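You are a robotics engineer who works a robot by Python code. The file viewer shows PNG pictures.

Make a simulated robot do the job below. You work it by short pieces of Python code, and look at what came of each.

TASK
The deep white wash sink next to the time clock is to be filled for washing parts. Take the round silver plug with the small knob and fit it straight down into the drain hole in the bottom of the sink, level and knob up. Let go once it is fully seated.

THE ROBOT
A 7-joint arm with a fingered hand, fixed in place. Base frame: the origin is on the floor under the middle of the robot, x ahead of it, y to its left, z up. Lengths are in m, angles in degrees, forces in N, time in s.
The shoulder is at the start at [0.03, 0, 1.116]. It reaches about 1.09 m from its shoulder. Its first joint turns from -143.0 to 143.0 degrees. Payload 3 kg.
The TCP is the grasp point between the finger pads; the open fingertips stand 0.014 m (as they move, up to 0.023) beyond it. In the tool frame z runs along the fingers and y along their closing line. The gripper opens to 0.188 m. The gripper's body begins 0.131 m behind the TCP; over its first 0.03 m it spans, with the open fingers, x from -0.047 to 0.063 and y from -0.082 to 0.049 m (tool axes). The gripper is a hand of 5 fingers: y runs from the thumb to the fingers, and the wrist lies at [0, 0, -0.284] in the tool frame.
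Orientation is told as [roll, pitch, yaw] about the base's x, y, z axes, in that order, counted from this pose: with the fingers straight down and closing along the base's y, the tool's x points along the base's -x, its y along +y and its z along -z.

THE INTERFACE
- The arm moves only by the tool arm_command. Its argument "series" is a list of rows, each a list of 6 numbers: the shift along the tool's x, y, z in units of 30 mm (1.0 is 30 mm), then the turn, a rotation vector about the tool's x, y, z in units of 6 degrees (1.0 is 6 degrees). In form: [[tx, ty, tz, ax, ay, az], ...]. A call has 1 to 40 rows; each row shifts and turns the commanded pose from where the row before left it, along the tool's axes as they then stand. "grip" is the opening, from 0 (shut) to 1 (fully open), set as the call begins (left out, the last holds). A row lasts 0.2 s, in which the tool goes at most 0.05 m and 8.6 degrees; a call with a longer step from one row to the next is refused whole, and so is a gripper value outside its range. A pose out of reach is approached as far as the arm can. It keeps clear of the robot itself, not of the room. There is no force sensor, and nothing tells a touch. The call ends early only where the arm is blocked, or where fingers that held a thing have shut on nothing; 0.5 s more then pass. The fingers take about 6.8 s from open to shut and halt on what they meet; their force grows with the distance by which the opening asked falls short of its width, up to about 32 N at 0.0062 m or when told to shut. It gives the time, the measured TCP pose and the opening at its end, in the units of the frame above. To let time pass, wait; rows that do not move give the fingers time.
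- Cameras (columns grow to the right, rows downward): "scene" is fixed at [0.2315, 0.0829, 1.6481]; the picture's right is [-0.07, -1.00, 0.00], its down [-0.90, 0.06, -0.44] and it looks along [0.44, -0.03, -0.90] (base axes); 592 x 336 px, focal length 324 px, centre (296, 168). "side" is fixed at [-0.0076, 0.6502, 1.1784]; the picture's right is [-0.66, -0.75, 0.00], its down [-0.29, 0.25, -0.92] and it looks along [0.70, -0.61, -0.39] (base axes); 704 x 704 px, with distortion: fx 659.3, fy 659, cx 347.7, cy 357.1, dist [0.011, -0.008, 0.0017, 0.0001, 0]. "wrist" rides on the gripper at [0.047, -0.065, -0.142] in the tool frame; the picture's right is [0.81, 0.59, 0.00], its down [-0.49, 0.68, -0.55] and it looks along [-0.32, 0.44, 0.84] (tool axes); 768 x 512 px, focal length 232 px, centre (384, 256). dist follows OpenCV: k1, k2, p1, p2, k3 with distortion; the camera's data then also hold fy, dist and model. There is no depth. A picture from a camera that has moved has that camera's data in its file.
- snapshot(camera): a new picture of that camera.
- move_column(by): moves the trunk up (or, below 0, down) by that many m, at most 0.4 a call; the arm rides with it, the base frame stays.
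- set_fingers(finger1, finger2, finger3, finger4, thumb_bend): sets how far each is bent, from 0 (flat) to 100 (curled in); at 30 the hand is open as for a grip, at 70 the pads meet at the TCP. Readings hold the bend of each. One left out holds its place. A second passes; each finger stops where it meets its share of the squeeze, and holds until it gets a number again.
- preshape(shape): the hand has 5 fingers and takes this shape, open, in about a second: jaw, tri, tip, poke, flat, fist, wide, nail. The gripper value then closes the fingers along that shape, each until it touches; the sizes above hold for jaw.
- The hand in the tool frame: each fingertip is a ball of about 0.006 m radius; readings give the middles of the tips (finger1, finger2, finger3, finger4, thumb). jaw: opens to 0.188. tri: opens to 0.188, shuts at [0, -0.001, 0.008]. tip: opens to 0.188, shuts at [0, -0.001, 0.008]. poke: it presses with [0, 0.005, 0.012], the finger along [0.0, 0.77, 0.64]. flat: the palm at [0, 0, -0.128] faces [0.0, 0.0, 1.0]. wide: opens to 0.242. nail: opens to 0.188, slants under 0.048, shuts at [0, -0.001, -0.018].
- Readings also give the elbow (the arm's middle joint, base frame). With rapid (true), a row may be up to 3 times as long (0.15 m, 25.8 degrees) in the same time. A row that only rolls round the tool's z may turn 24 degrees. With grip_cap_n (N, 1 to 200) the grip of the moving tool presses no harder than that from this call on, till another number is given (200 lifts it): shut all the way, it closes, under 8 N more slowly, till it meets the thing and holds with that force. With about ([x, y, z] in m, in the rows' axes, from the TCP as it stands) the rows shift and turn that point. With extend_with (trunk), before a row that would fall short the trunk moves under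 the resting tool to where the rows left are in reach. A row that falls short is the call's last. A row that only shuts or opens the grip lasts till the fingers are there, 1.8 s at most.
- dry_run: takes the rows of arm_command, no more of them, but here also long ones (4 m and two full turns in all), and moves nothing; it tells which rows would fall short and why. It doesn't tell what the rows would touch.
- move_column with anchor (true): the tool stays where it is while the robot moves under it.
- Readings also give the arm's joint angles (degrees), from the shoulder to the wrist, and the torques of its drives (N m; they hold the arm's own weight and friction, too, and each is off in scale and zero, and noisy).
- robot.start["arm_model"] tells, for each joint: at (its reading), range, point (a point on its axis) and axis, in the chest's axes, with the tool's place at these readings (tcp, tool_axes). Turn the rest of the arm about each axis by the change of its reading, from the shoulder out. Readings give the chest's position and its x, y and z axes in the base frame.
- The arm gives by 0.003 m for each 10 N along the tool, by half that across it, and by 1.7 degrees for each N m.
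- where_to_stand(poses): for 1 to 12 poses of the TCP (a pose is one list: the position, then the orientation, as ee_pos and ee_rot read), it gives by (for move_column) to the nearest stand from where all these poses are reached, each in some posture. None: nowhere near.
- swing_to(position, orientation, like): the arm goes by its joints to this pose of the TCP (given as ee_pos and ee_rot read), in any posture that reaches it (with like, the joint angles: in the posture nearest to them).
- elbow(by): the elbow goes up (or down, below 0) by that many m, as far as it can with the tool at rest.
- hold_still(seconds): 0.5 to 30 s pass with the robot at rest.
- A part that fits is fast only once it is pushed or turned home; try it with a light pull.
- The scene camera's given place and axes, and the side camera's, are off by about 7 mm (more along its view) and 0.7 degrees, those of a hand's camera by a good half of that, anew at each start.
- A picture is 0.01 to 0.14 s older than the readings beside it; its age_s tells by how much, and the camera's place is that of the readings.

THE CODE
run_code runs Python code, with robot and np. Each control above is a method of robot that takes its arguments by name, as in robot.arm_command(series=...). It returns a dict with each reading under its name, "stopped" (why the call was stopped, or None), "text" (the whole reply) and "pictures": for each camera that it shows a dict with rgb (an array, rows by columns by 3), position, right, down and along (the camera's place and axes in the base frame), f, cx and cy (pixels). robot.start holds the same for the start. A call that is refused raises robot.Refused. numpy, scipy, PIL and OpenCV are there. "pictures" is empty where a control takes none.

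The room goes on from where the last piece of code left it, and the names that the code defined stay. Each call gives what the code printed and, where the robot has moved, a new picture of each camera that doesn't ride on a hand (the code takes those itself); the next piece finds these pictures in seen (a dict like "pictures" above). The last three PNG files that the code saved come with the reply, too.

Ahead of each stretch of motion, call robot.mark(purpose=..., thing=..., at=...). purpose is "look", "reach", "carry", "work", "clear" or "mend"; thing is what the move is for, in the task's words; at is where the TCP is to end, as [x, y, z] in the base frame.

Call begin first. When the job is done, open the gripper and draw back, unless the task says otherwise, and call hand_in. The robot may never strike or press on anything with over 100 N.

Request:
begin()

```text
The code runs in /workdir/runs/start0.
t: 0.0
ee_pos: [0.6238, -0.1465, 1.1347]
ee_rot: [-0.1, 0.0, 0.1]
finger_gap: 0.1878
shape: jaw
bend: [30.0, 30.0, 30.0, 30.0, 30.0]
fingertips: [[0.0949, -0.0318, 0.0087], [0.0597, 0.0811, 0.0076], [-0.0592, 0.0812, 0.0081], [-0.0946, -0.0313, 0.0077], [-0.0001, -0.0992, 0.0077]]
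joint angles: [18.1, 24.2, -2.6, -2.7, 1.7, 39.3, -102.3]
joint torques: [1.73, -16.63, 2.04, -3.63, 0.12, 0.2, 0.13]
elbow: [0.4264, -0.106, 1.4202]
trunk travel left (down, up): [-0.225, 0.265]
chest position: [0.0, 0.0001, 1.2021]
chest axes: [[1.0, 0.0004, 0.0], [-0.0004, 1.0, 0.0], [0.0, 0.0, 1.0]]
at 0 s; pictures: scene, side
```

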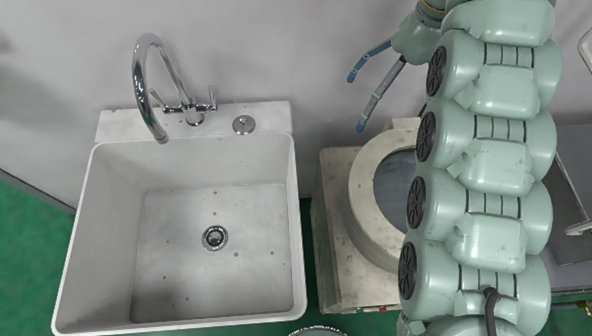

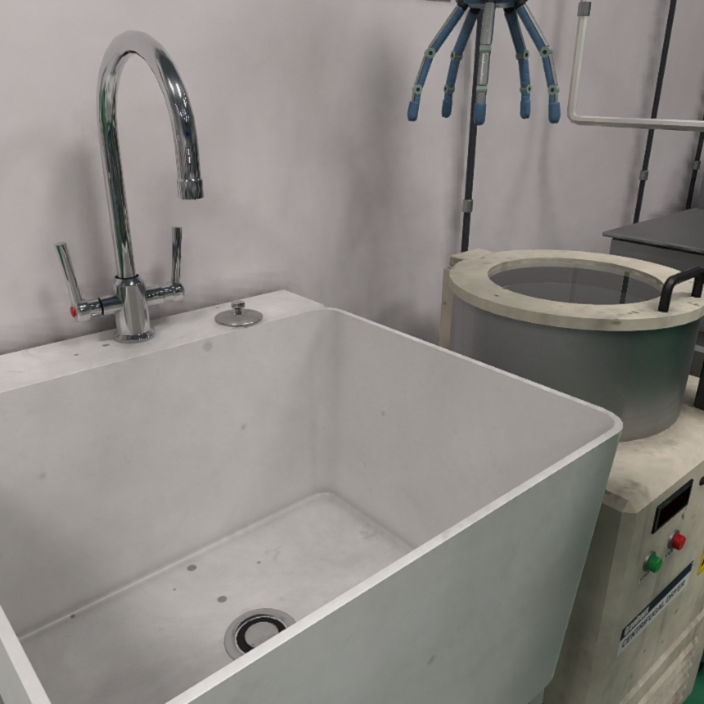

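```python
import cv2, json
from PIL import Image
st=robot.start
print(st.keys())
print(st['arm_model'])
P=st['pictures']
for k,v in P.items():
    print(k,{a:b for a,b in v.items() if a!='rgb'})
def crop(p,u,v,r,s,name):
    im=Image.fromarray(np.asarray(p['rgb']).astype(np.uint8)).crop((u-r,v-r,u+r,v+r)).resize((2*r*s,2*r*s),Image.BICUBIC)
    if name: im.save(name)
    return im
def side_by(ims,name):
    W=sum(i.width for i in ims);H=max(i.height for i in ims)
    o=Image.new('RGB',(W,H));x=0
    for i in ims: o.paste(i,(x,0));x+=i.width
    o.save(name)
side_by([crop(P['scene'],244,124,20,16,None),crop(P['side'],238,314,40,8,None)],'plug.png')
side_by([crop(P['scene'],214,238,20,16,None),crop(P['side'],260,634,40,8,None)],'drain.png')
w=robot.snapshot(camera='wrist')
print({a:b for a,b in w['pictures']['wrist'].items() if a!='rgb'})
Image.fromarray(w['pictures']['wrist']['rgb']).save('w.png')
```

```text
dict_keys(['stopped', 'text', 't', 'ee_pos', 'ee_rot', 'finger_gap', 'shape', 'bend', 'fingertips', 'joint angles', 'joint torques', 'elbow', 'trunk travel left (down, up)', 'chest position', 'chest axes', 'pictures', 'arm_model'])
{'at': [18.09, 24.22, -2.6, -2.69, 1.74, 39.34, -102.32], 'range': [[-141.0, 141.0], [-24.0, 37.0], [-36.0, 36.0], [-17.0, 37.0], [-164.0, 164.0], [-39.0, 39.0], [-172.0, 172.0]], 'point': [[0.03, 0.0, -0.085], [0.0967, -0.0218, 0.0955], [0.2075, -0.0551, 0.1316], [0.4277, -0.104, 0.2196], [0.48, -0.1154, 0.248], [0.6242, -0.1469, 0.2158], [0.6242, -0.1469, 0.1558]], 'axis': [[0.0, 0.0, -1.0], [0.9316, 2.8517, 0.0], [0.5667, -0.1851, -1.9091], [0.9079, 3.8941, -0.1081], [0.8625, -0.188, 0.4699], [0.6394, 2.9311, -0.0006], [0.0001, -0.0002, -1.0]], 'slides': [False, False, False, False, False, False, False], 'tcp': [0.6243, -0.1469, -0.0681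], 'tool_axes': [[-1.0, -0.0002, -0.0001], [-0.0002, 1.0, -0.0002], [0.0001, -0.0002, -1.0]]}
scene {'position': array([0.2315, 0.0829, 1.6481]), 'right': array([-0.0687, -0.9976,  0.    ]), 'down': array([-0.8955,  0.0617, -0.4407]), 'along': array([ 0.4397, -0.0303, -0.8976]), 'f': 324.2, 'cx': 296.0, 'cy': 168.0, 'age_s': 0.085}
wrist {'position': array([ 0.5778, -0.2116,  1.2748]), 'right': array([-8.096e-01,  5.870e-01, -5.000e-04]), 'down': array([0.4917, 0.6786, 0.5458]), 'along': array([ 0.3207,  0.4416, -0.8379]), 'f': 232.3, 'cx': 384.0, 'cy': 256.0, 'age_s': 0.066}
side {'position': array([-0.0076,  0.6502,  1.1784]), 'right': array([-0.6566, -0.7542,  0.    ]), 'down': array([-0.2907,  0.2531, -0.9227]), 'along': array([ 0.696 , -0.6059, -0.3854]), 'f': 659.3, 'cx': 347.7, 'cy': 357.1, 'fy': 659.0, 'dist': array([ 0.011 , -0.008 ,  0.0017,  0.0001,  0.    ]), 'model': 'radial', 'age_s': 0.072}
{'position': array([ 0.5778, -0.2116,  1.2748]), 'right': array([-8.096e-01,  5.870e-01, -5.000e-04]), 'down': array([0.4917, 0.6786, 0.5458]), 'along': array([ 0.3207,  0.4416, -0.8379]), 'f': 232.3, 'cx': 384.0, 'cy': 256.0, 'age_s': 0.066}
at 0 s; pictures: plug.png, drain.png, w.png
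```

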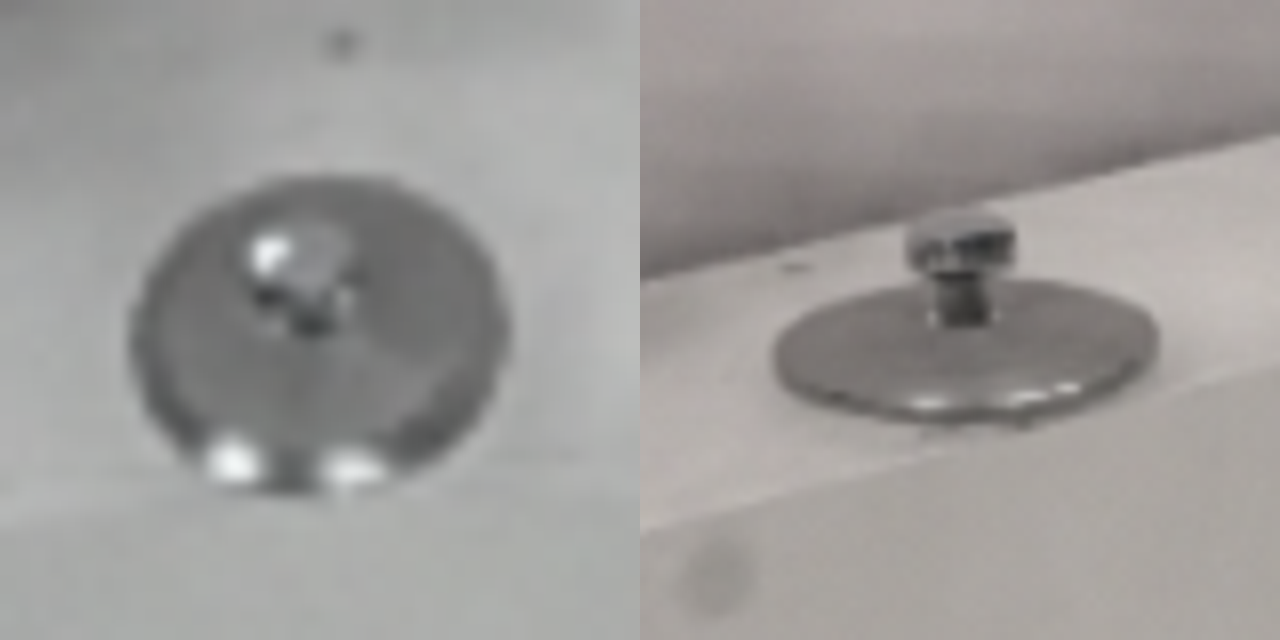

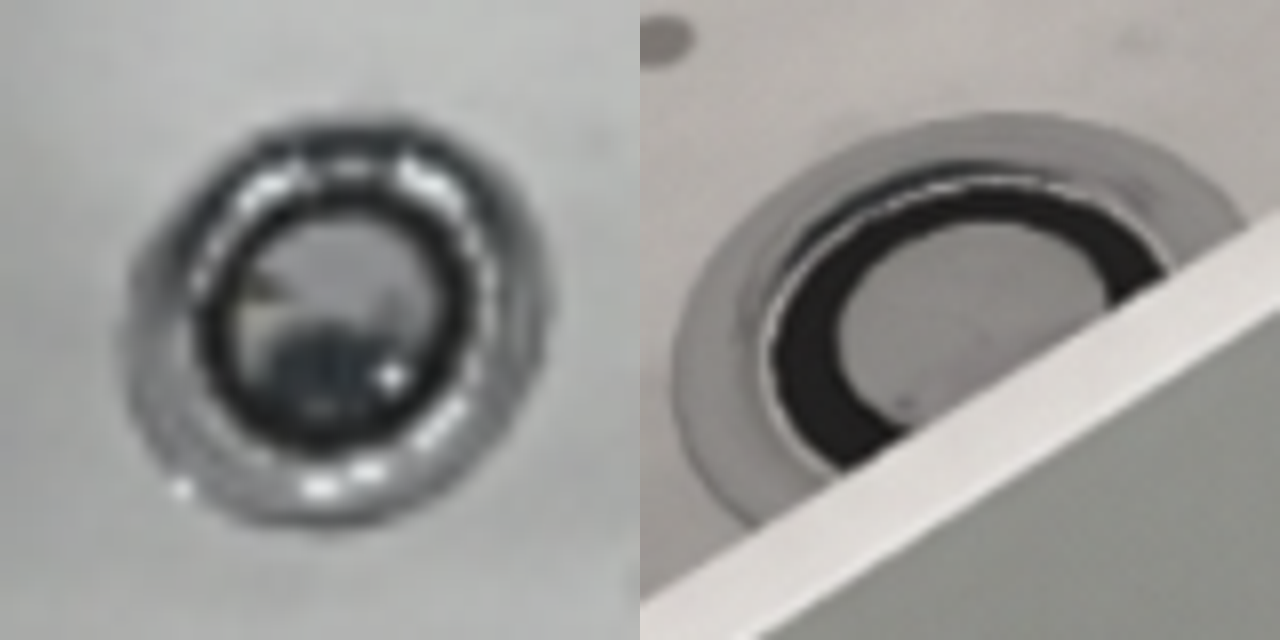

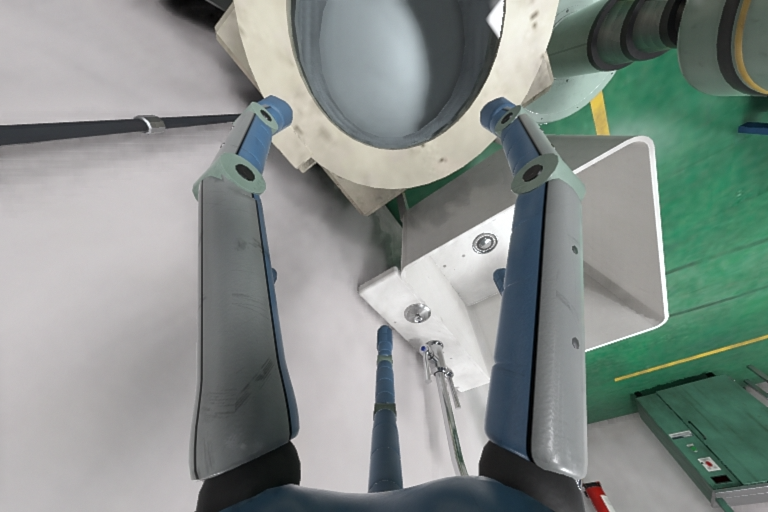

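```python
W0=w['pictures']['wrist']
def ray(p,u,v):
    fy=p.get('fy',p['f'])
    if 'dist' in p:
        K=np.array([[p['f'],0,p['cx']],[0,fy,p['cy']],[0,0,1]])
        x,y=cv2.undistortPoints(np.array([[[u,v]]],float),K,np.array(p['dist']))[0,0]
    else: x,y=(u-p['cx'])/p['f'],(v-p['cy'])/fy
    d=np.array(p['along'])+x*np.array(p['right'])+y*np.array(p['down'])
    return np.array(p['position']),d/np.linalg.norm(d)
def proj(p,X):
    d=np.atleast_2d(X)-p['position']
    c=np.stack([d@p['right'],d@p['down'],d@p['along']],1)
    fy=p.get('fy',p['f'])
    K=np.array([[p['f'],0,p['cx']],[0,fy,p['cy']],[0,0,1]])
    return cv2.projectPoints(c,np.zeros(3),np.zeros(3),K,np.array(p.get('dist',np.zeros(5))))[0][:,0].squeeze()
def tri(*obs):
    A=np.zeros((3,3));b=np.zeros(3);R=[ray(*o) for o in obs]
    for o,d in R:
        M=np.eye(3)-np.outer(d,d);A+=M;b+=M@o
    X=np.linalg.solve(A,b)
    return X.round(4),[round(float(np.linalg.norm(np.cross(X-o,d))),4) for o,d in R]
def onz(p,u,v,z):
    o,d=ray(p,u,v);return (o+d*(z-o[2])/d[2]).round(4)
S,D=P['scene'],P['side']
print('knob top',tri((S,224+305/16,104+252/16),(D,198+320/8,274+225/8)))
print('disc',tri((S,224+320/16,104+332/16),(D,198+326/8,274+348/8)))
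print('disc3',tri((S,224+320/16,104+332/16),(D,198+326/8,274+348/8),(W0,417.5,313)))
print('drain',tri((S,194+335/16,218+323/16),(D,220+335/8,594+340/8)))
print('drain3',tri((S,194+335/16,218+323/16),(D,220+335/8,594+340/8),(W0,484.5,243)))
print('spout',tri((S,163,140),(D,191,197)))
print('tap base',tri((S,195,120),(D,134,335)))
print('tap top',tri((S,146,38),(D,133,42)))
print('lever R top',tri((S,211,88),(D,177,229)))
print('lever R bot',tri((S,214,108),(D,178,292)))
print('corner back right',tri((S,289,101),(D,285,290)))
print('corner front right',tri((S,303,314),(D,620,425)))
for uv in [(289,101),(101,110),(293,135),(93,145),(305,315),(53,333)]: print(uv,onz(S,*uv,0.88))
side_by([crop(W0,418,313,20,16,None),crop(W0,484,243,20,16,None)],'w2.png')
Image.fromarray(S['rgb']).resize((1776,1008),Image.BICUBIC).save('s.png')
```

```text
knob top (array([0.7558, 0.1919, 0.897 ]), [0.0033, 0.0033])
disc (array([0.7545, 0.1928, 0.8747]), [0.003, 0.003])
disc3 (array([0.7619, 0.19  , 0.8696]), [0.0058, 0.004, 0.0038])
drain (array([0.5157, 0.3344, 0.5659]), [0.0029, 0.0029])
drain3 (array([0.5241, 0.3332, 0.5558]), [0.0064, 0.006, 0.0064])
spout (array([0.5953, 0.3319, 1.0736]), [0.0008, 0.0008])
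tap base (array([0.7814, 0.3335, 0.8752]), [0.0016, 0.0016])
tap top (array([0.7199, 0.3196, 1.2201]), [0.0044, 0.0044])
lever R top (array([0.7841, 0.2576, 1.0032]), [0.0023, 0.0023])
lever R bot (array([0.7827, 0.2674, 0.9211]), [0.0039, 0.0039])
corner back right (array([0.8302, 0.0595, 0.8716]), [0.0043, 0.0043])
corner front right (array([0.2546, 0.0648, 0.8626]), [0.0021, 0.0021])
(289, 101) [0.8279 0.0624 0.88  ]
(101, 110) [0.8331 0.607  0.88  ]
(293, 135) [0.7102 0.0583 0.88  ]
(93, 145) [0.7158 0.606  0.88  ]
(305, 315) [0.2537 0.0619 0.88  ]
(53, 333) [0.2558 0.5956 0.88  ]
at 0 s; pictures: w2.png, s.png
```

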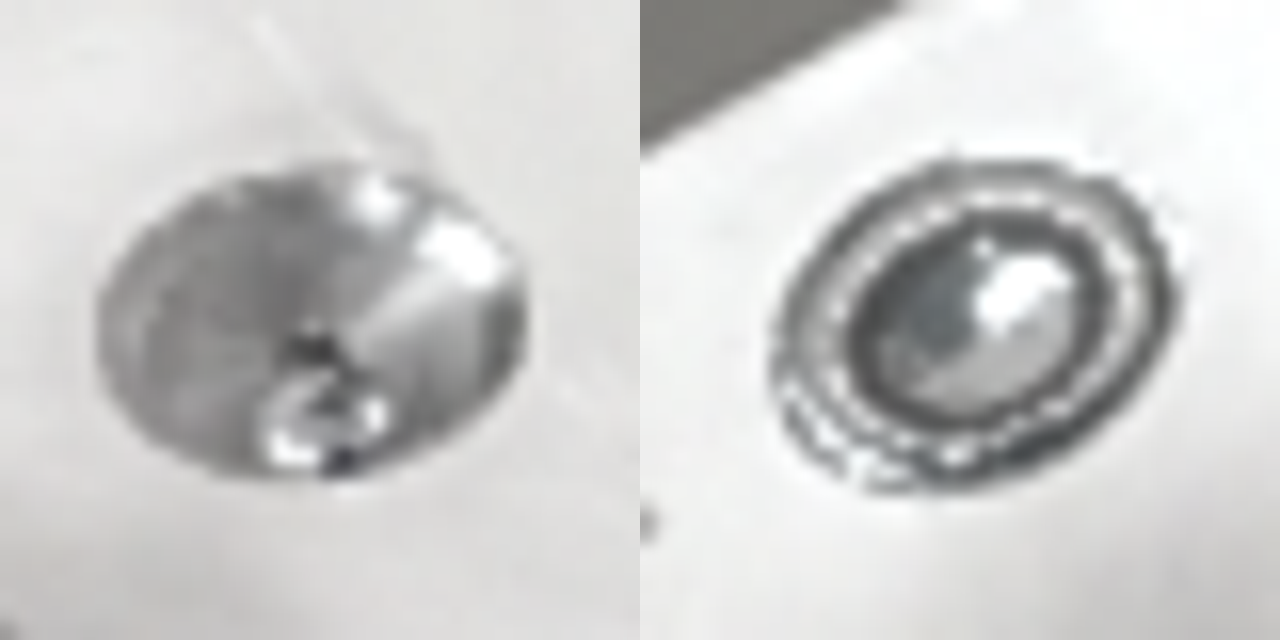

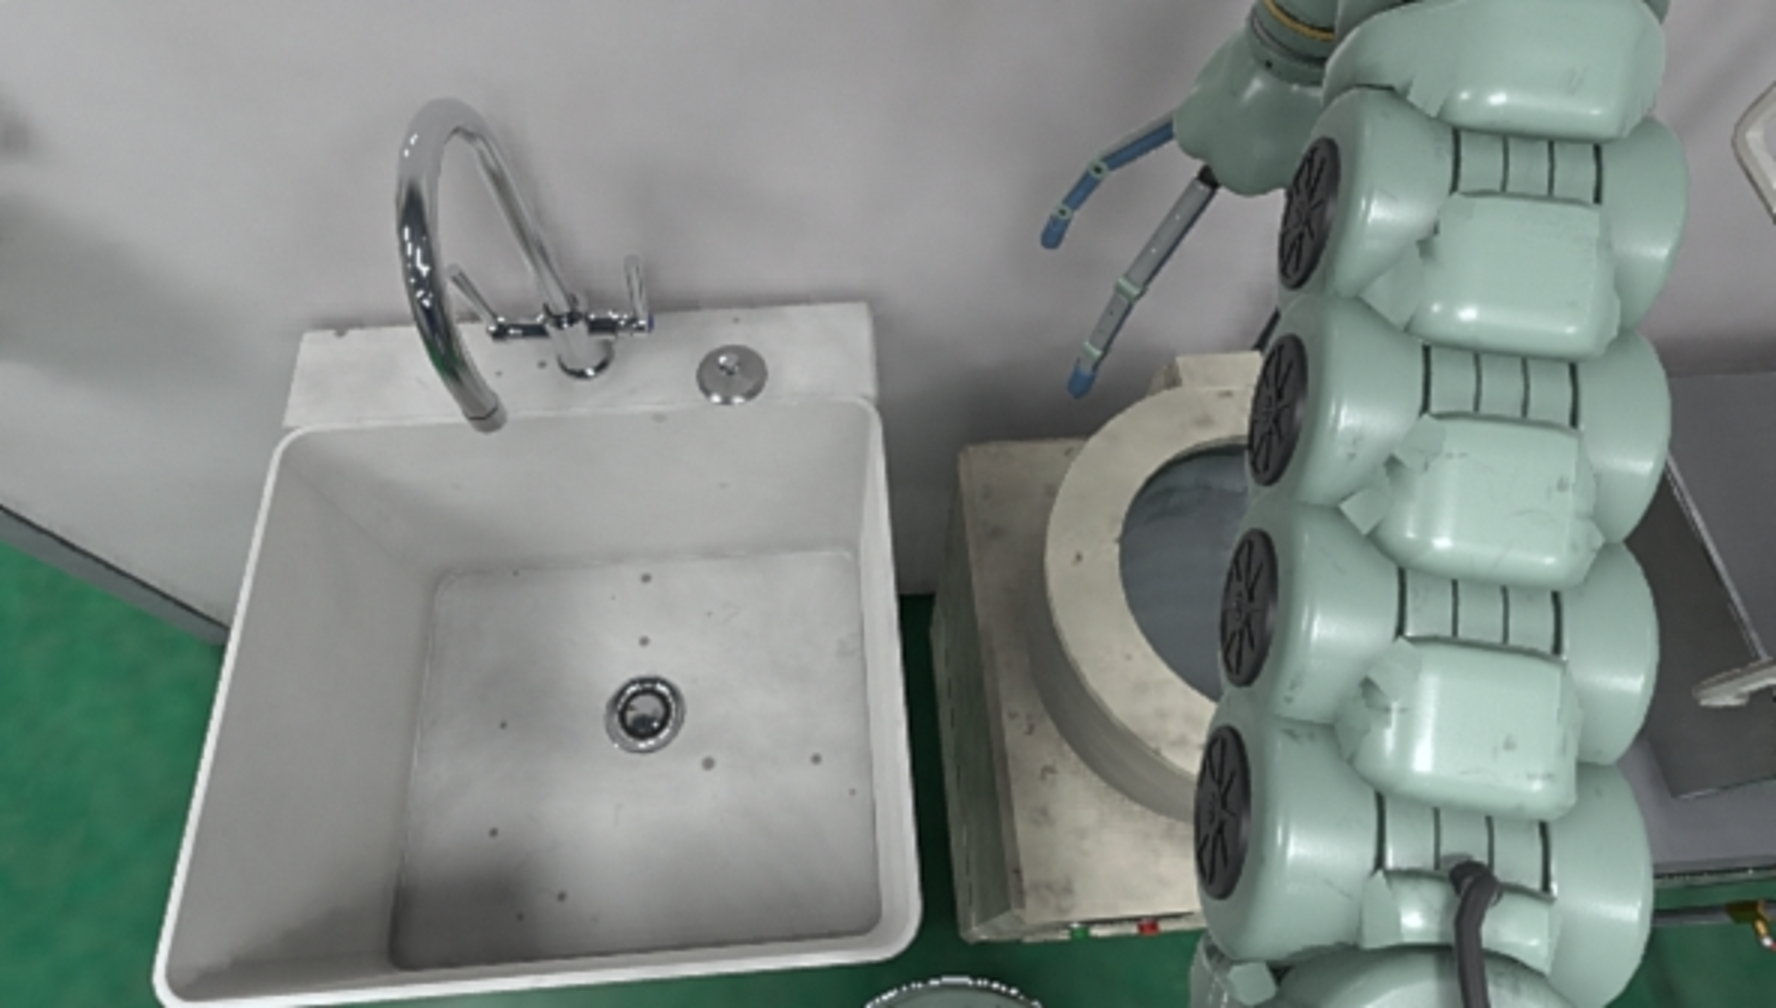

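```python
from scipy.spatial.transform import Rotation as Rot
R0=np.diag([-1.,1,-1])
def Rof(rpy): return Rot.from_euler('xyz',rpy,degrees=True).as_matrix()@R0
def rows_for(p0,r0,poses):
    rows=[];p=np.array(p0,float);R=Rof(r0)
    for q,r in poses:
        Rn=Rof(r)
        rows.append([float(x) for x in np.r_[R.T@(np.array(q)-p)/0.03,np.degrees(Rot.from_matrix(R.T@Rn).as_rotvec())/6]])
        p=np.array(q,float);R=Rn
    return rows
z=[0,0,0]
pl=[([0.74,0.18,1.0],z),([0.76,0.19,0.895],z),([0.75,0.19,0.95],z),([0.5,0.2,0.93],z),([0.47,0.27,0.7],z),([0.52,0.333,0.63],z),([0.52,0.333,0.565],z)]
print(robot.dry_run(series=rows_for(st['ee_pos'],st['ee_rot'],pl))['text'])
print(robot.where_to_stand(poses=[list(p)+list(r) for p,r in pl])['text'])
def tips(r): return np.array(r['ee_pos'])+np.array(r['fingertips'])@Rof(r['ee_rot']).T
for p in (S,D,W0): print(proj(p,tips(st)).round(1))
am=st['arm_model']
pts=np.array(am['point'])+st['chest position']
print(pts, proj(S,pts[1:]).round(0), (pts[1:]-S['position'])@S['along'])
Image.fromarray(D['rgb']).crop((390,0,580,140)).resize((1330,980),Image.BICUBIC).save('a.png')
Image.fromarray(S['rgb']).crop((330,0,592,150)).resize((1572,900),Image.BICUBIC).save('b.png')
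Image.fromarray(W0['rgb']).crop((340,120,690,420)).resize((1400,1200),Image.BICUBIC).save('c.png')
```

```text
would fall short: row 1, 2, 3, 4, 6, 7 (row 1: joint 6 at its end (1 is at the shoulder); short by 0.28 m and 0.0 degrees; the last pose is in reach with the trunk moved by -0.15 m; with extend_with the robot looks for a place from which the rows are in reach)
fingertips at the last pose, as now bent (base frame): [[0.426, 0.303, 0.556], [0.462, 0.415, 0.556], [0.58, 0.414, 0.556], [0.616, 0.302, 0.556], [0.521, 0.234, 0.556]]
by: None
[[424.3 140. ]
 [361.6 127.5]
 [352.4  79.4]
 [402.5  63.4]
 [446.   97.1]]
[[548.6 123.6]
 [475.2 125.1]
 [408.6 121.7]
 [442.5 117.7]
 [519.5 118.4]]
[[495.  100.5]
 [506.5 270.7]
 [385.  329.1]
 [265.4 270.6]
 [276.  103.7]]
[[ 3.0000e-02  1.0000e-04  1.1171e+00]
 [ 9.6700e-02 -2.1700e-02  1.2976e+00]
 [ 2.0750e-01 -5.5000e-02  1.3337e+00]
 [ 4.2770e-01 -1.0390e-01  1.4217e+00]
 [ 4.8000e-01 -1.1530e-01  1.4501e+00]
 [ 6.2420e-01 -1.4680e-01  1.4179e+00]
 [ 6.2420e-01 -1.4680e-01  1.3579e+00]] [[438. 505.]
 [460. 346.]
 [486.  72.]
 [496.   5.]
 [466. -54.]
 [445.  -7.]] [0.25850662 0.27583101 0.29514582 0.29299571 0.38625762 0.44011362]
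at 0 s; pictures: scene, side, a.png, b.png, c.png
```

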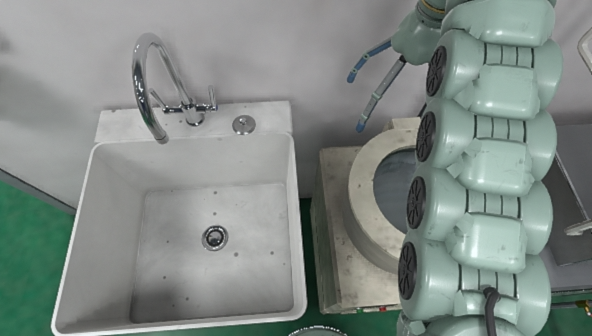

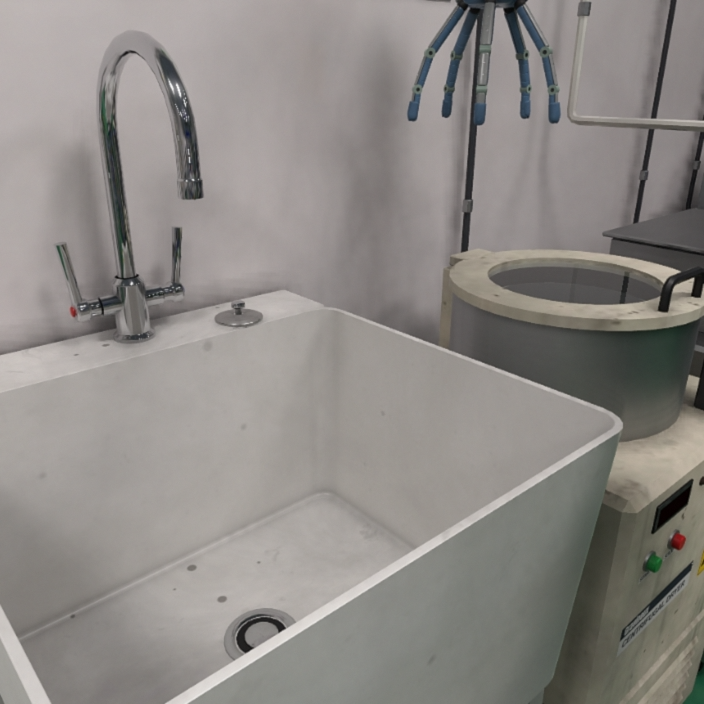

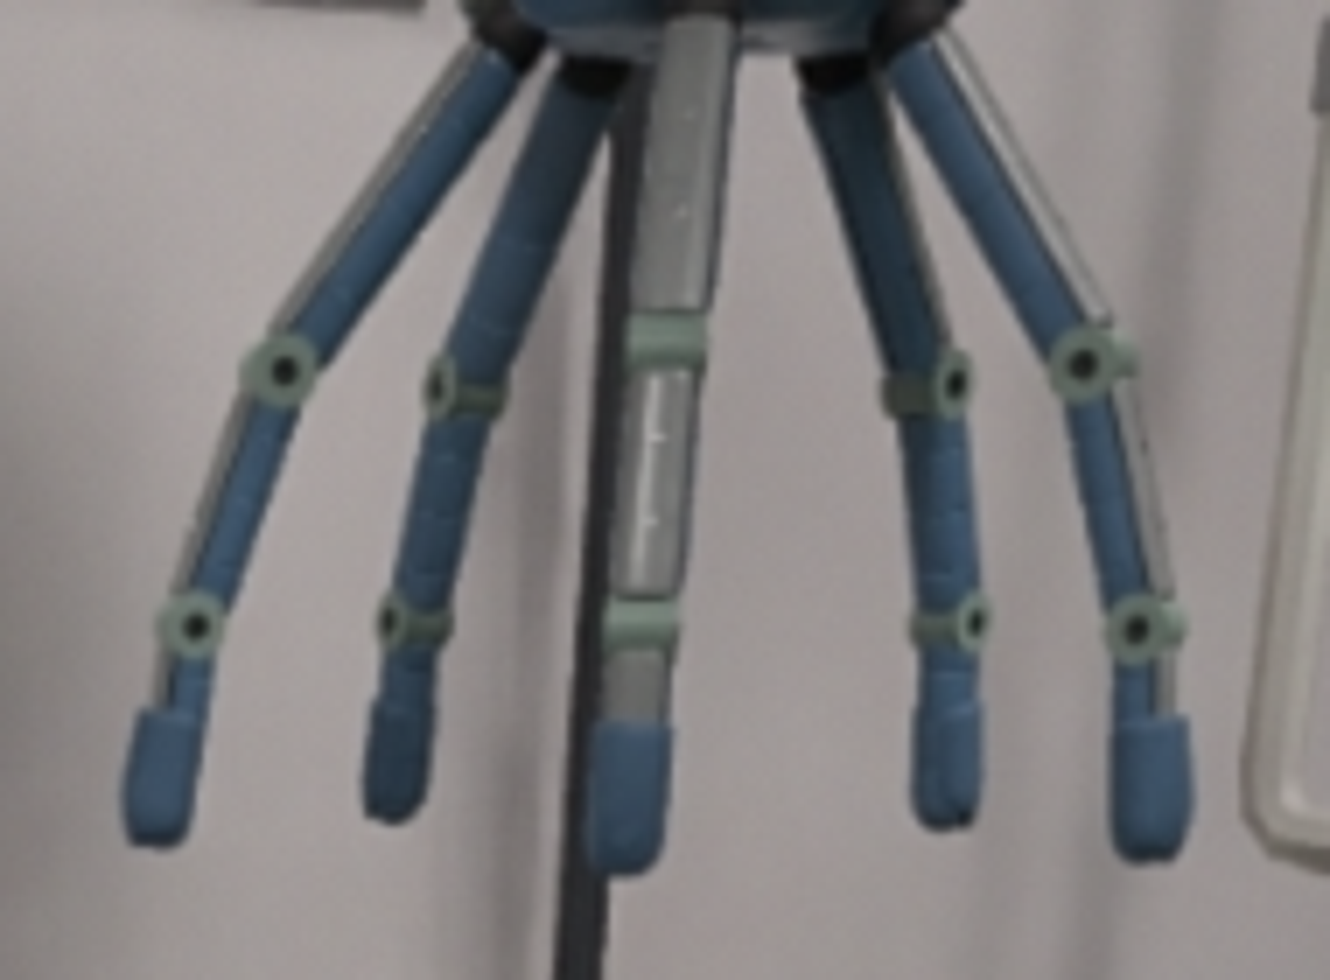

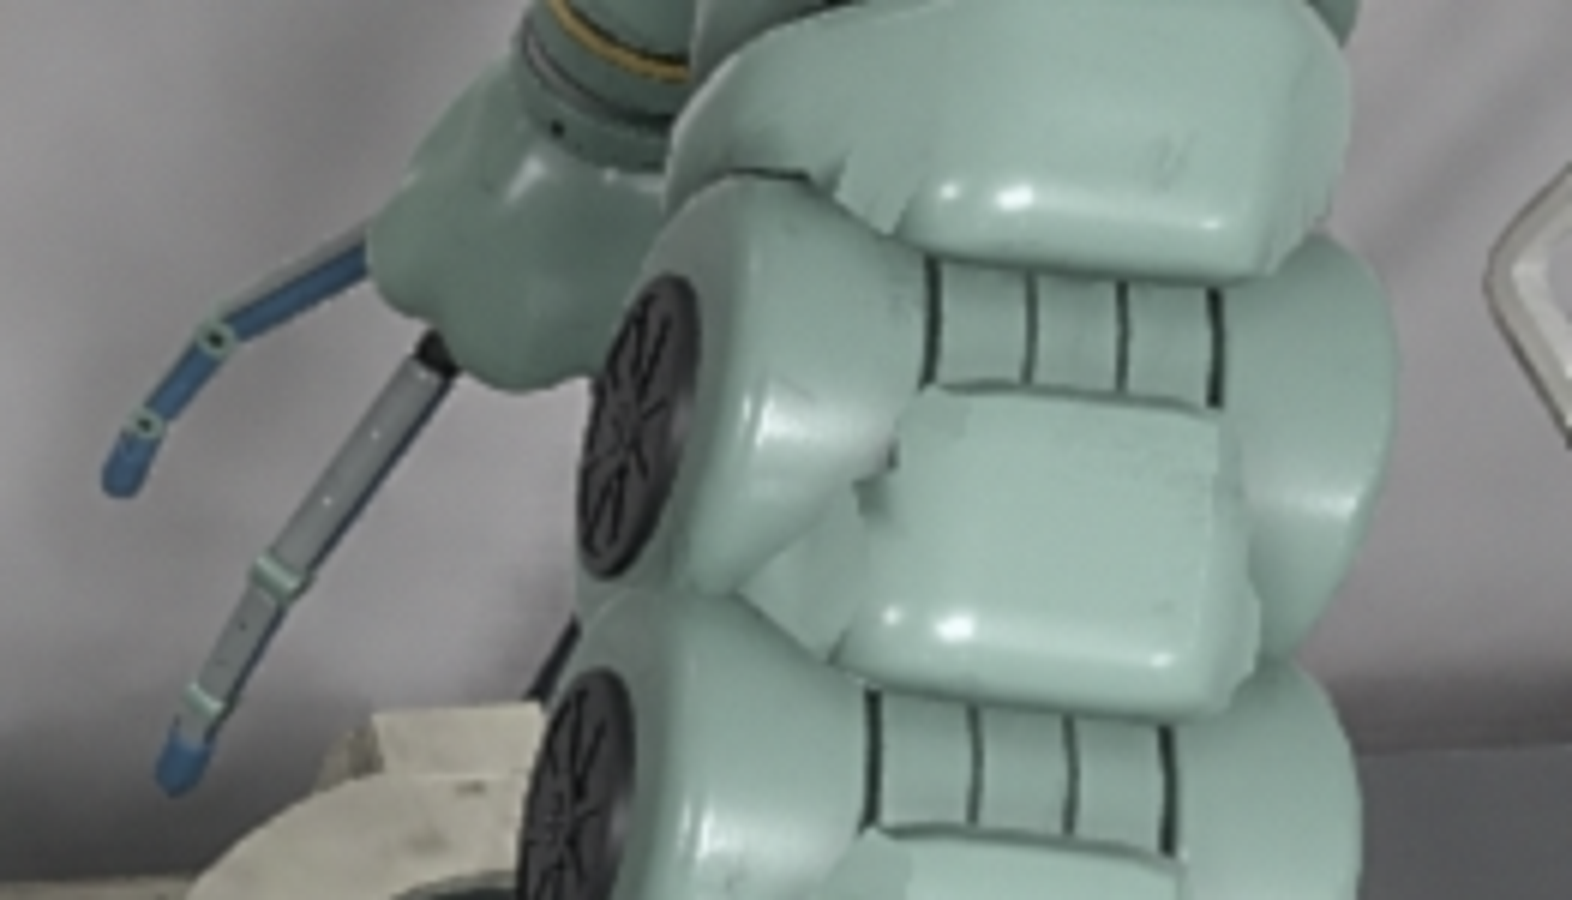

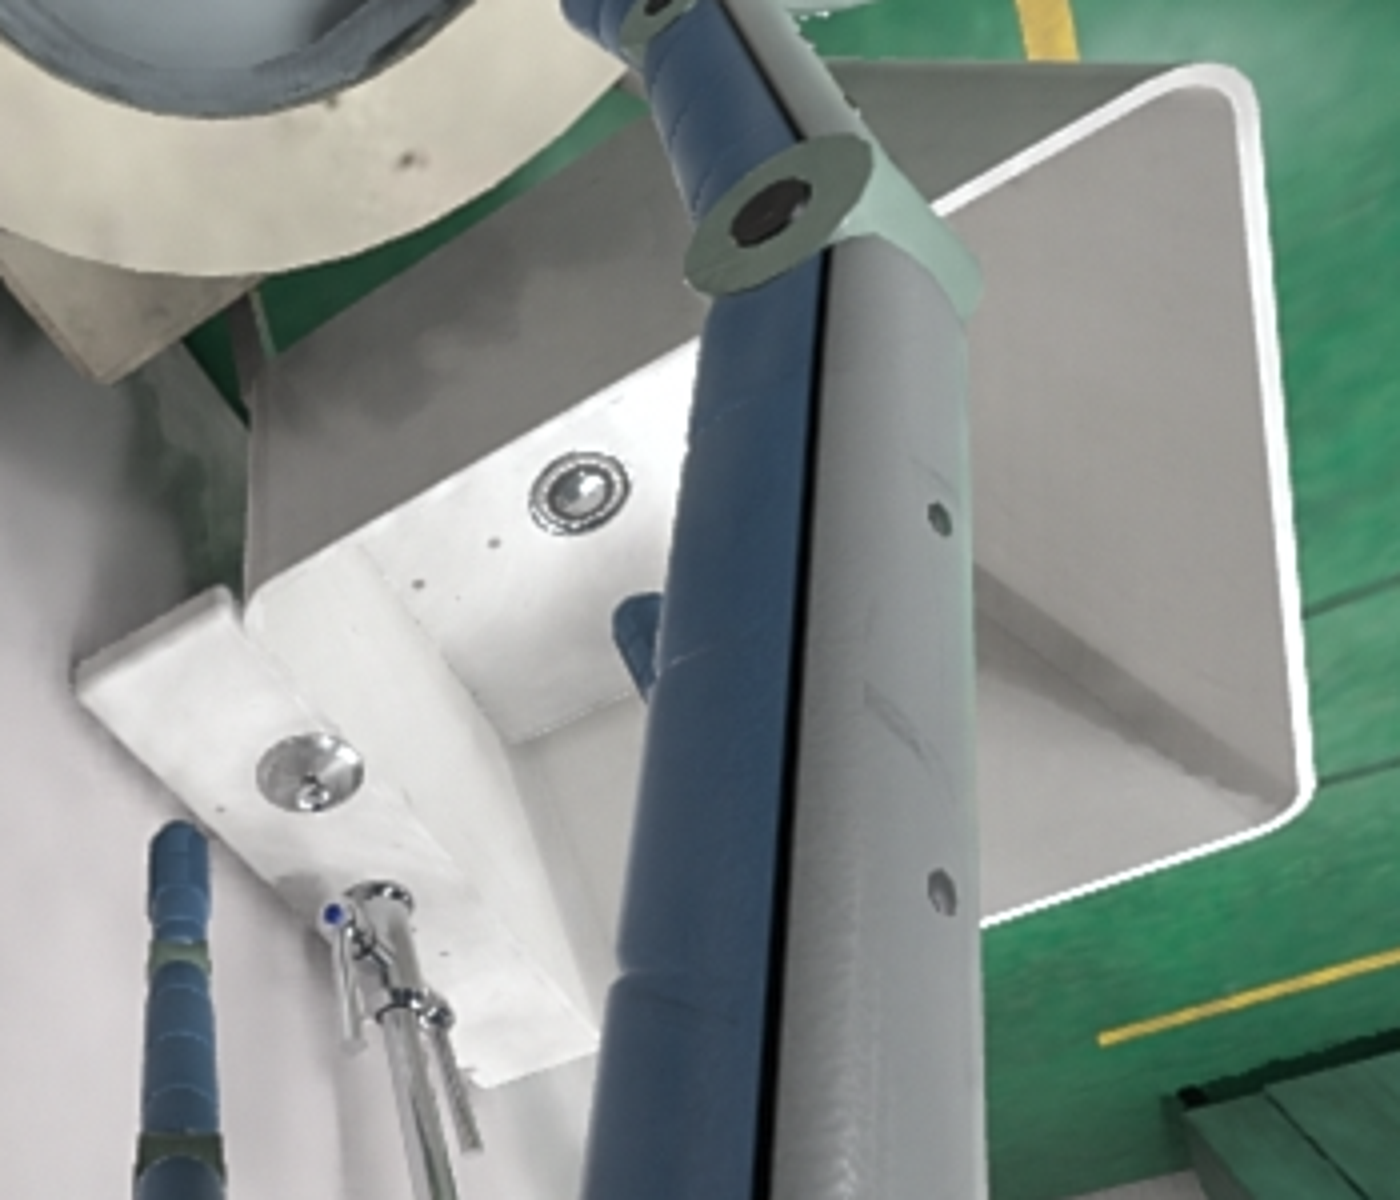

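```python
from scipy.optimize import least_squares
L=0.0606
def Ry(a): return Rot.from_euler('y',a,degrees=True).as_matrix()
def Rx(a): return Rot.from_euler('x',a,degrees=True).as_matrix()
def Rz(a): return Rot.from_euler('z',a,degrees=True).as_matrix()
def fk(q,h,par=None):
    d5,L6,off,s3,s5,s7=PAR if par is None else par
    p=np.array([0.03,0,h]);R=Rz(-q[0]);pts=[p.copy()]
    for M,n in ((Ry(q[1]),3),(Rx(s3*q[2]),2),(Ry(q[3]),4)):
        for i in range(n):
            R=R@M;p=p+R[:,2]*L;pts.append(p)
    R=R@Rz(s5*q[4]);p=p+R[:,2]*d5;pts.append(p)
    M=Ry(q[5])
    for l in (L6,L6,0.06):
        R=R@M;p=p+R[:,2]*l;pts.append(p)
    R=R@Rz(s7*q[6]+off);p=p+R[:,2]*0.2239;pts.append(p)
    return p,R,np.array(pts)
best=None
for s3 in (1,-1):
    def f(x):
        p,R,pts=fk(am['at'],0,[*x,s3,1,1])
        return np.r_[p-am['tcp'],0.1*(R-np.array(am['tool_axes']).T).ravel(),pts[8]-am['point'][3],pts[4]-am['point'][2]]
    r=least_squares(f,[0.06,0.06,90]);print(s3,r.x,r.cost)
    if best is None or r.cost<best[0]: best=(r.cost,[*r.x,s3,1,1])
PAR=best[1]
lo,hi=np.array(am['range']).T
def ik(p,rpy,h,q0=None):
    Rt=Rof(rpy)
    if q0 is None: q0=[-np.degrees(np.arctan2(p[1],p[0]-.03)),20,0,10,0,27,-70]
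    q0=np.clip(q0,lo+1e-3,hi-1e-3)
    def f(q):
        a,R,_=fk(q,h);return np.r_[a-p,0.2*Rot.from_matrix(R@Rt.T).as_rotvec(),1e-5*(q-q0)]
    r=least_squares(f,q0,bounds=(lo,hi),x_scale=30)
    return r.x,np.linalg.norm(r.fun[:6])
for p,r in pl:
    print(p,robot.where_to_stand(poses=[list(p)+list(r)])['text'])
    for dh in (-0.225,-0.15,-0.1,-0.05,0,0.05,0.1):
        q,e=ik(np.array(p),r,1.2021+dh);print('   ',dh,q.round(1),round(e,4))
```

```text
1 [5.65655683e-02 6.05866938e-02 9.00010906e+01] 6.9247345013416015e-09
-1 [4.82391463e-02 6.09281721e-02 8.00710472e+01] 0.0035856231290108545
[0.74, 0.18, 1.0] by: None
    -0.225 [-14.2  24.2  -0.   -5.3   0.   36.7 -75.8] 0.0762
    -0.15 [-14.2  26.4  -0.   -5.4  -0.   35.8 -75.8] 0.0612
    -0.1 [-14.2  27.9  -0.   -5.5   0.   35.  -75.8] 0.0535
    -0.05 [-14.2  29.5  -0.   -5.5  -0.   33.9 -75.8] 0.0476
    0 [-14.2  31.   -0.   -5.5  -0.   32.7 -75.8] 0.0437
    0.05 [-14.2  32.6  -0.   -5.5  -0.   31.3 -75.8] 0.0417
    0.1 [-14.2  34.2  -0.   -5.4  -0.   29.7 -75.8] 0.0418
[0.76, 0.19, 0.895] by: None
    -0.225 [-14.6  27.5  -0.   -5.4  -0.   34.1 -75.4] 0.0674
    -0.15 [-14.6  29.8   0.   -5.4   0.   32.6 -75.4] 0.0585
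    -0.1 [-14.6  31.3  -0.   -5.4  -0.   31.4 -75.4] 0.0549
    -0.05 [-14.6  32.9   0.   -5.4   0.   30.  -75.4] 0.0533
    0 [-14.6  34.4   0.   -5.3   0.   28.4 -75.4] 0.0538
    0.05 [-14.6  36.   -0.   -5.3  -0.   26.5 -75.4] 0.0564
    0.1 [-14.6  37.    0.   -4.2   0.   23.9 -75.4] 0.0614
[0.75, 0.19, 0.95] by: None
    -0.225 [-14.8  25.8   0.   -5.3   0.   35.5 -75.2] 0.0717
    -0.15 [-14.8  28.1   0.   -5.4  -0.   34.3 -75.2] 0.0597
    -0.1 [-14.8  29.6   0.   -5.4   0.   33.3 -75.2] 0.0539
    -0.05 [-14.8  31.1  -0.   -5.4  -0.   32.1 -75.2] 0.0501
    0 [-14.8  32.7  -0.   -5.4  -0.   30.7 -75.2] 0.0482
    0.05 [-14.8  34.2  -0.   -5.4  -0.   29.  -75.2] 0.0484
    0.1 [-14.8  35.8  -0.   -5.3  -0.   27.2 -75.2] 0.0507
[0.5, 0.2, 0.93] by: 0.0
    -0.225 [-22.8  12.7  -0.2  13.9   0.2  28.7 -67. ] 0.0
    -0.15 [-22.8  13.6  -0.2  17.    0.4  23.7 -67.1] 0.0
    -0.1 [-22.7  14.8  -0.3  18.4   0.5  20.7 -67.1] 0.0
    -0.05 [-22.7  16.3  -0.3  19.2   0.5  18.1 -67.1] 0.0
    0 [-22.7  18.1  -0.3  19.6   0.5  15.7 -67.1] 0.0
    0.05 [-22.7  20.2  -0.3  19.5   0.4  13.8 -67.1] 0.0
    0.1 [-22.8  22.6  -0.2  18.9   0.3  12.2 -67. ] 0.0
[0.47, 0.27, 0.7] by: 0.0
    -0.225 [-30.4  18.6  -1.1  19.1   1.7  15.9 -58.9] 0.0
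    -0.15 [-30.7  21.9  -0.8  18.7   1.   13.2 -58.7] 0.0
    -0.1 [-31.4  24.3  -0.1  17.8   0.1  11.9 -58.5] 0.0
    -0.05 [-33.1  27.1   1.3  16.4  -0.7  11.  -58.8] 0.0
    0 [-34.9  30.    2.6  14.4   0.   10.8 -60.2] 0.0
    0.05 [-35.4  33.3   2.7  11.7   1.7  11.1 -61.2] 0.0
    0.1 [-31.6  37.    0.    8.1   0.   12.1 -58.5] 0.0004
[0.52, 0.333, 0.63] by: -0.1
    -0.225 [-36.6  26.3   1.8  10.2  -0.8  20.1 -56.5] 0.0
    -0.15 [-37.7  30.    2.5   8.2   0.   19.  -57.3] 0.0
    -0.1 [-37.8  33.2   2.5   5.8   1.   19.1 -57.5] 0.0
    -0.05 [-34.2  37.    0.    2.1   0.   20.1 -55.8] 0.0007
    0 [-34.2  37.    0.    5.1   0.   14.7 -55.8] 0.0207
    0.05 [-34.2  37.    0.    7.9   0.    9.6 -55.8] 0.0474
    0.1 [-34.2  37.   -0.   10.1  -0.    5.7 -55.8] 0.0809
[0.52, 0.333, 0.565] by: -0.2
    -0.225 [-37.6  29.5   2.4   8.6  -0.2  19.1 -57.2] 0.0
    -0.15 [-37.8  34.2   2.4   4.8   1.2  19.3 -57.5] 0.0
    -0.1 [-34.2  37.    0.    3.    0.   18.5 -55.8] 0.0061
    -0.05 [-34.2  37.    0.    6.    0.   13.1 -55.8] 0.0279
    0 [-34.2  37.   -0.    8.6   0.    8.3 -55.8] 0.0568
    0.05 [-34.2  37.   -0.   10.6  -0.    4.8 -55.8] 0.0921
    0.1 [-34.2  37.    0.   12.    0.    2.5 -55.8] 0.132
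at 0 s; pictures: scene, side
```

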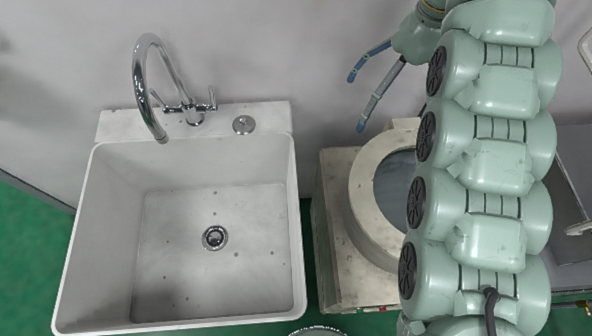

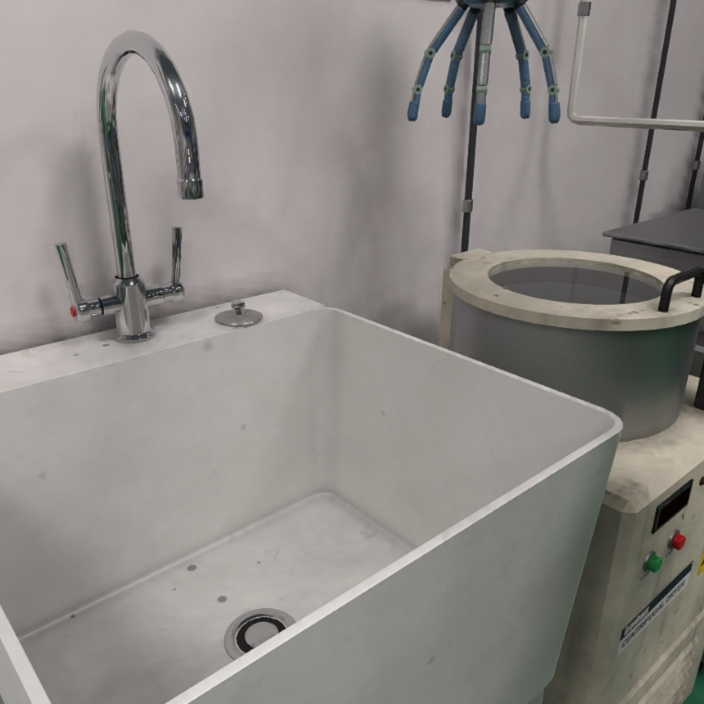

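```python
def ori(az,lean,spin=-54.0):
    M=Rz(az)@Ry(-lean)@Rz(spin)
    return Rot.from_matrix(M).as_euler('xyz',degrees=True)
print(Rof(ori(14.6,20)).round(3), Rof(ori(14.6,20))@np.array([0.047,-0.065,-0.142]))
for p in ([0.762,0.19,0.892],[0.755,0.19,0.93]):
  for lean in (14,16,18,20,22):
    print(p,lean,[(dh,round(ik(np.array(p),ori(14.6,lean),1.2021+dh,[-14,30,0,0,0,25,-36])[1],4)) for dh in (-0.2,-0.15,-0.1,-0.05,0)], robot.where_to_stand(poses=[list(p)+[float(a) for a in ori(14.6,lean)]])['text'])
for lean in (0,10,18,22):
  for dh in (-0.2,-0.15,-0.1,-0.05):
    q,e=ik(np.array([0.52,0.333,0.575]),ori(34,lean),1.2021+dh,[-34,30,0,10,0,15,-36])
    pts=fk(q,1.2021+dh)[2]
    rim=np.array([[0.265,y,0.87] for y in np.linspace(0.06,0.6,50)]+[[x,0.065,0.87] for x in np.linspace(0.26,0.8,50)])
    print(lean,dh,q.round(1),round(e,4),'rim',np.linalg.norm(pts[:,None]-rim,axis=2).min().round(3),'spout',np.linalg.norm(pts-[0.595,0.333,1.075],axis=1).min().round(3))
print('dryer',tri((S,392,121),(D,450,256)))
```

```text
[[-0.738  0.588  0.331]
 [ 0.644  0.76   0.086]
 [-0.201  0.277 -0.94 ]] [-0.11989338 -0.03141821  0.10600223]
[0.762, 0.19, 0.892] 14 [(-0.2, np.float64(0.023)), (-0.15, np.float64(0.0178)), (-0.1, np.float64(0.0145)), (-0.05, np.float64(0.0133)), (0, np.float64(0.0142))] by: None
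[0.762, 0.19, 0.892] 16 [(-0.2, np.float64(0.0171)), (-0.15, np.float64(0.0118)), (-0.1, np.float64(0.0086)), (-0.05, np.float64(0.0074)), (0, np.float64(0.0084))] by: None
[0.762, 0.19, 0.892] 18 [(-0.2, np.float64(0.0112)), (-0.15, np.float64(0.0059)), (-0.1, np.float64(0.0027)), (-0.05, np.float64(0.0016)), (0, np.float64(0.0026))] by: None
[0.762, 0.19, 0.892] 20 [(-0.2, np.float64(0.0052)), (-0.15, np.float64(0.0)), (-0.1, np.float64(0.0)), (-0.05, np.float64(0.0)), (0, np.float64(0.0))] by: 0.0
[0.762, 0.19, 0.892] 22 [(-0.2, np.float64(0.0)), (-0.15, np.float64(0.0)), (-0.1, np.float64(0.0)), (-0.05, np.float64(0.0)), (0, np.float64(0.0))] by: 0.0
[0.755, 0.19, 0.93] 14 [(-0.2, np.float64(0.0248)), (-0.15, np.float64(0.0181)), (-0.1, np.float64(0.0132)), (-0.05, np.float64(0.0103)), (0, np.float64(0.0096))] by: None
[0.755, 0.19, 0.93] 16 [(-0.2, np.float64(0.0189)), (-0.15, np.float64(0.0121)), (-0.1, np.float64(0.0073)), (-0.05, np.float64(0.0045)), (0, np.float64(0.0037))] by: None
[0.755, 0.19, 0.93] 18 [(-0.2, np.float64(0.013)), (-0.15, np.float64(0.0062)), (-0.1, np.float64(0.0014)), (-0.05, np.float64(0.0)), (0, np.float64(0.0))] by: 0.0
[0.755, 0.19, 0.93] 20 [(-0.2, np.float64(0.007)), (-0.15, np.float64(0.0003)), (-0.1, np.float64(0.0)), (-0.05, np.float64(0.0)), (0, np.float64(0.0))] by: 0.0
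[0.755, 0.19, 0.93] 22 [(-0.2, np.float64(0.0011)), (-0.15, np.float64(0.0)), (-0.1, np.float64(0.0)), (-0.05, np.float64(0.0)), (0, np.float64(0.0))] by: 0.0
0 -0.2 [-34.1  30.3  -0.    8.1  -0.   18.9 -35.8] 0.0 rim 0.202 spout 0.168
0 -0.15 [-34.1  33.5  -0.    5.6  -0.   19.1 -35.8] 0.0 rim 0.201 spout 0.168
0 -0.1 [-34.2  37.   -0.    2.4  -0.   19.6 -35.8] 0.0025 rim 0.194 spout 0.173
0 -0.05 [-34.2  37.   -0.    5.4  -0.   14.2 -35.8] 0.023 rim 0.207 spout 0.184
10 -0.2 [-34.1  26.9  -0.1  15.3  -0.1   9.4 -35.7] 0.0 rim 0.198 spout 0.199
10 -0.15 [-34.2  29.8  -0.   13.4  -0.1   9.  -35.7] 0.0 rim 0.199 spout 0.198
10 -0.1 [-34.2  33.    0.   10.8  -0.1   9.3 -35.7] 0.0 rim 0.198 spout 0.199
10 -0.05 [-34.3  36.8   0.    7.1  -0.   10.4 -35.7] 0.0 rim 0.195 spout 0.202
18 -0.2 [-33.9  25.5  -0.3  19.4  -0.1   2.6 -35.3] 0.0 rim 0.168 spout 0.232
18 -0.15 [-34.6  28.4   0.3  17.6  -0.4   2.1 -35.6] 0.0 rim 0.168 spout 0.23
18 -0.1 [-34.5  31.5   0.2  15.2  -0.1   2.2 -35.8] 0.0 rim 0.168 spout 0.23
18 -0.05 [-34.4  35.    0.1  12.1   0.    2.9 -35.8] 0.0 rim 0.167 spout 0.233
22 -0.2 [-33.6  25.1  -0.6  21.1   0.6  -0.6 -35.7] 0.0 rim 0.151 spout 0.246
22 -0.15 [-34.9  28.1   0.6  19.3   0.4  -1.1 -36.6] 0.0 rim 0.151 spout 0.243
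22 -0.1 [-34.6  31.2   0.2  16.9   0.1  -1.1 -36. ] 0.0 rim 0.151 spout 0.243
22 -0.05 [-34.5  34.7   0.2  13.8   0.1  -0.5 -35.9] 0.0 rim 0.15 spout 0.247
dryer (array([ 0.7222, -0.2178,  0.9008]), [0.0016, 0.0016])
at 0 s; pictures: scene, side
```

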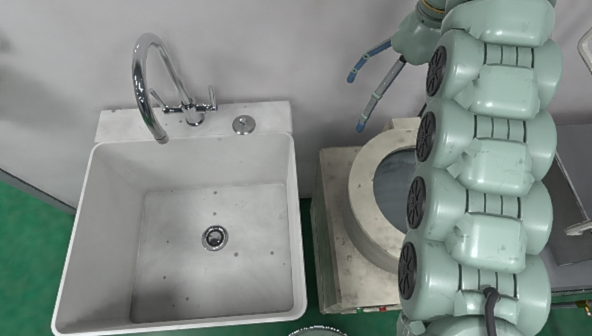

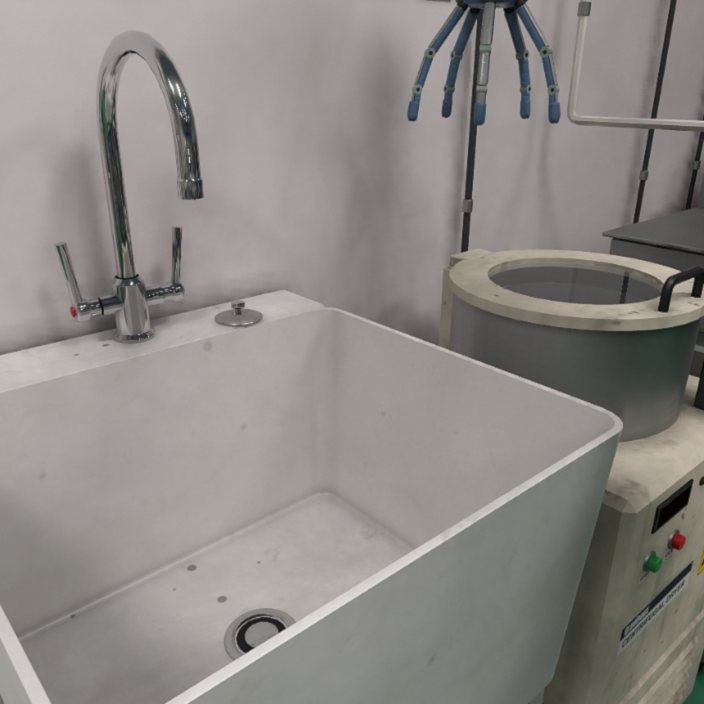

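```python
from scipy.spatial.transform import Slerp
from scipy.interpolate import CubicSpline
cur=st
def path(p0,r0,pts,r1,n,ease=True):
    K=np.array([p0]+list(pts),float)
    s=np.r_[0,np.cumsum(np.linalg.norm(np.diff(K,axis=0),axis=1)+1e-9)];s/=s[-1]
    cs=CubicSpline(s,K,bc_type='natural')
    sl=Slerp([0,1],Rot.from_euler('xyz',[r0,r1],degrees=True))
    t=np.arange(1,n+1)/n
    if ease: t=0.3*t+0.7*(3*t**2-2*t**3)
    t=np.clip(t,0,1)
    return [(cs(a),sl(a).as_euler('xyz',degrees=True)) for a in t]
def show(r):
    for k in ('stopped','t','ee_pos','ee_rot','finger_gap','bend','fingertips','joint angles','joint torques','chest position'): print(k,r.get(k))
shots=[]
def shot(name='w.png'):
    r=robot.snapshot(camera='wrist');p=r['pictures']['wrist'];shots.append((p,cur))
    Image.fromarray(p['rgb']).resize((1536,1024),Image.BICUBIC).save(name);return p
G=ori(14.6,20.5)
A=[0.715,0.175,0.975]
rows=rows_for(cur['ee_pos'],cur['ee_rot'],path(cur['ee_pos'],cur['ee_rot'],[[0.675,0.06,1.06],A],G,25))
d=robot.dry_run(series=rows+rows_for(A,G,[([0.752,0.188,0.925],G),([0.764,0.19,0.89],G)]));print(d['text'])
print(ik(np.array([0.764,0.19,0.89]),G,1.2021,[-14,30,0,0,0,25,-36]))
if 'would fall short' not in d['text']:
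    robot.mark(purpose='reach',thing='round silver plug',at=A)
    cur=robot.arm_command(series=rows,grip=0.04/0.188);show(cur)
    W1=shot()
```

```text
every row is in reach
fingertips at the last pose, as now bent (base frame): [[0.679, 0.228, 0.853], [0.772, 0.29, 0.893], [0.858, 0.214, 0.917], [0.819, 0.106, 0.892], [0.709, 0.115, 0.853]]
(array([-1.41692009e+01,  3.20224014e+01, -2.25187851e-01,  1.60468636e-02,
       -5.65582184e-02,  2.11229475e+01, -3.59764352e+01]), np.float64(1.6975135967393017e-07))
stopped None
t 5.4
ee_pos [0.7158, 0.1766, 0.9709]
ee_rot [16.8, -11.5, -41.3]
finger_gap 0.04
bend [62.0, 61.0, 61.0, 61.0, 61.0]
fingertips [[0.0238, -0.0084, 0.0084], [0.015, 0.0214, 0.008], [-0.0161, 0.0217, 0.0082], [-0.0247, -0.0073, 0.0082], [0.0001, -0.0256, 0.0071]]
joint angles [-1.7, 23.1, -9.2, 9.8, 6.0, 16.7, -33.2]
joint torques [1.68, -17.04, 3.04, -4.39, 0.18, 0.03, 0.08]
chest position [0.0001, 0.0002, 1.2021]
at 5 s; pictures: scene, side, w.png
```

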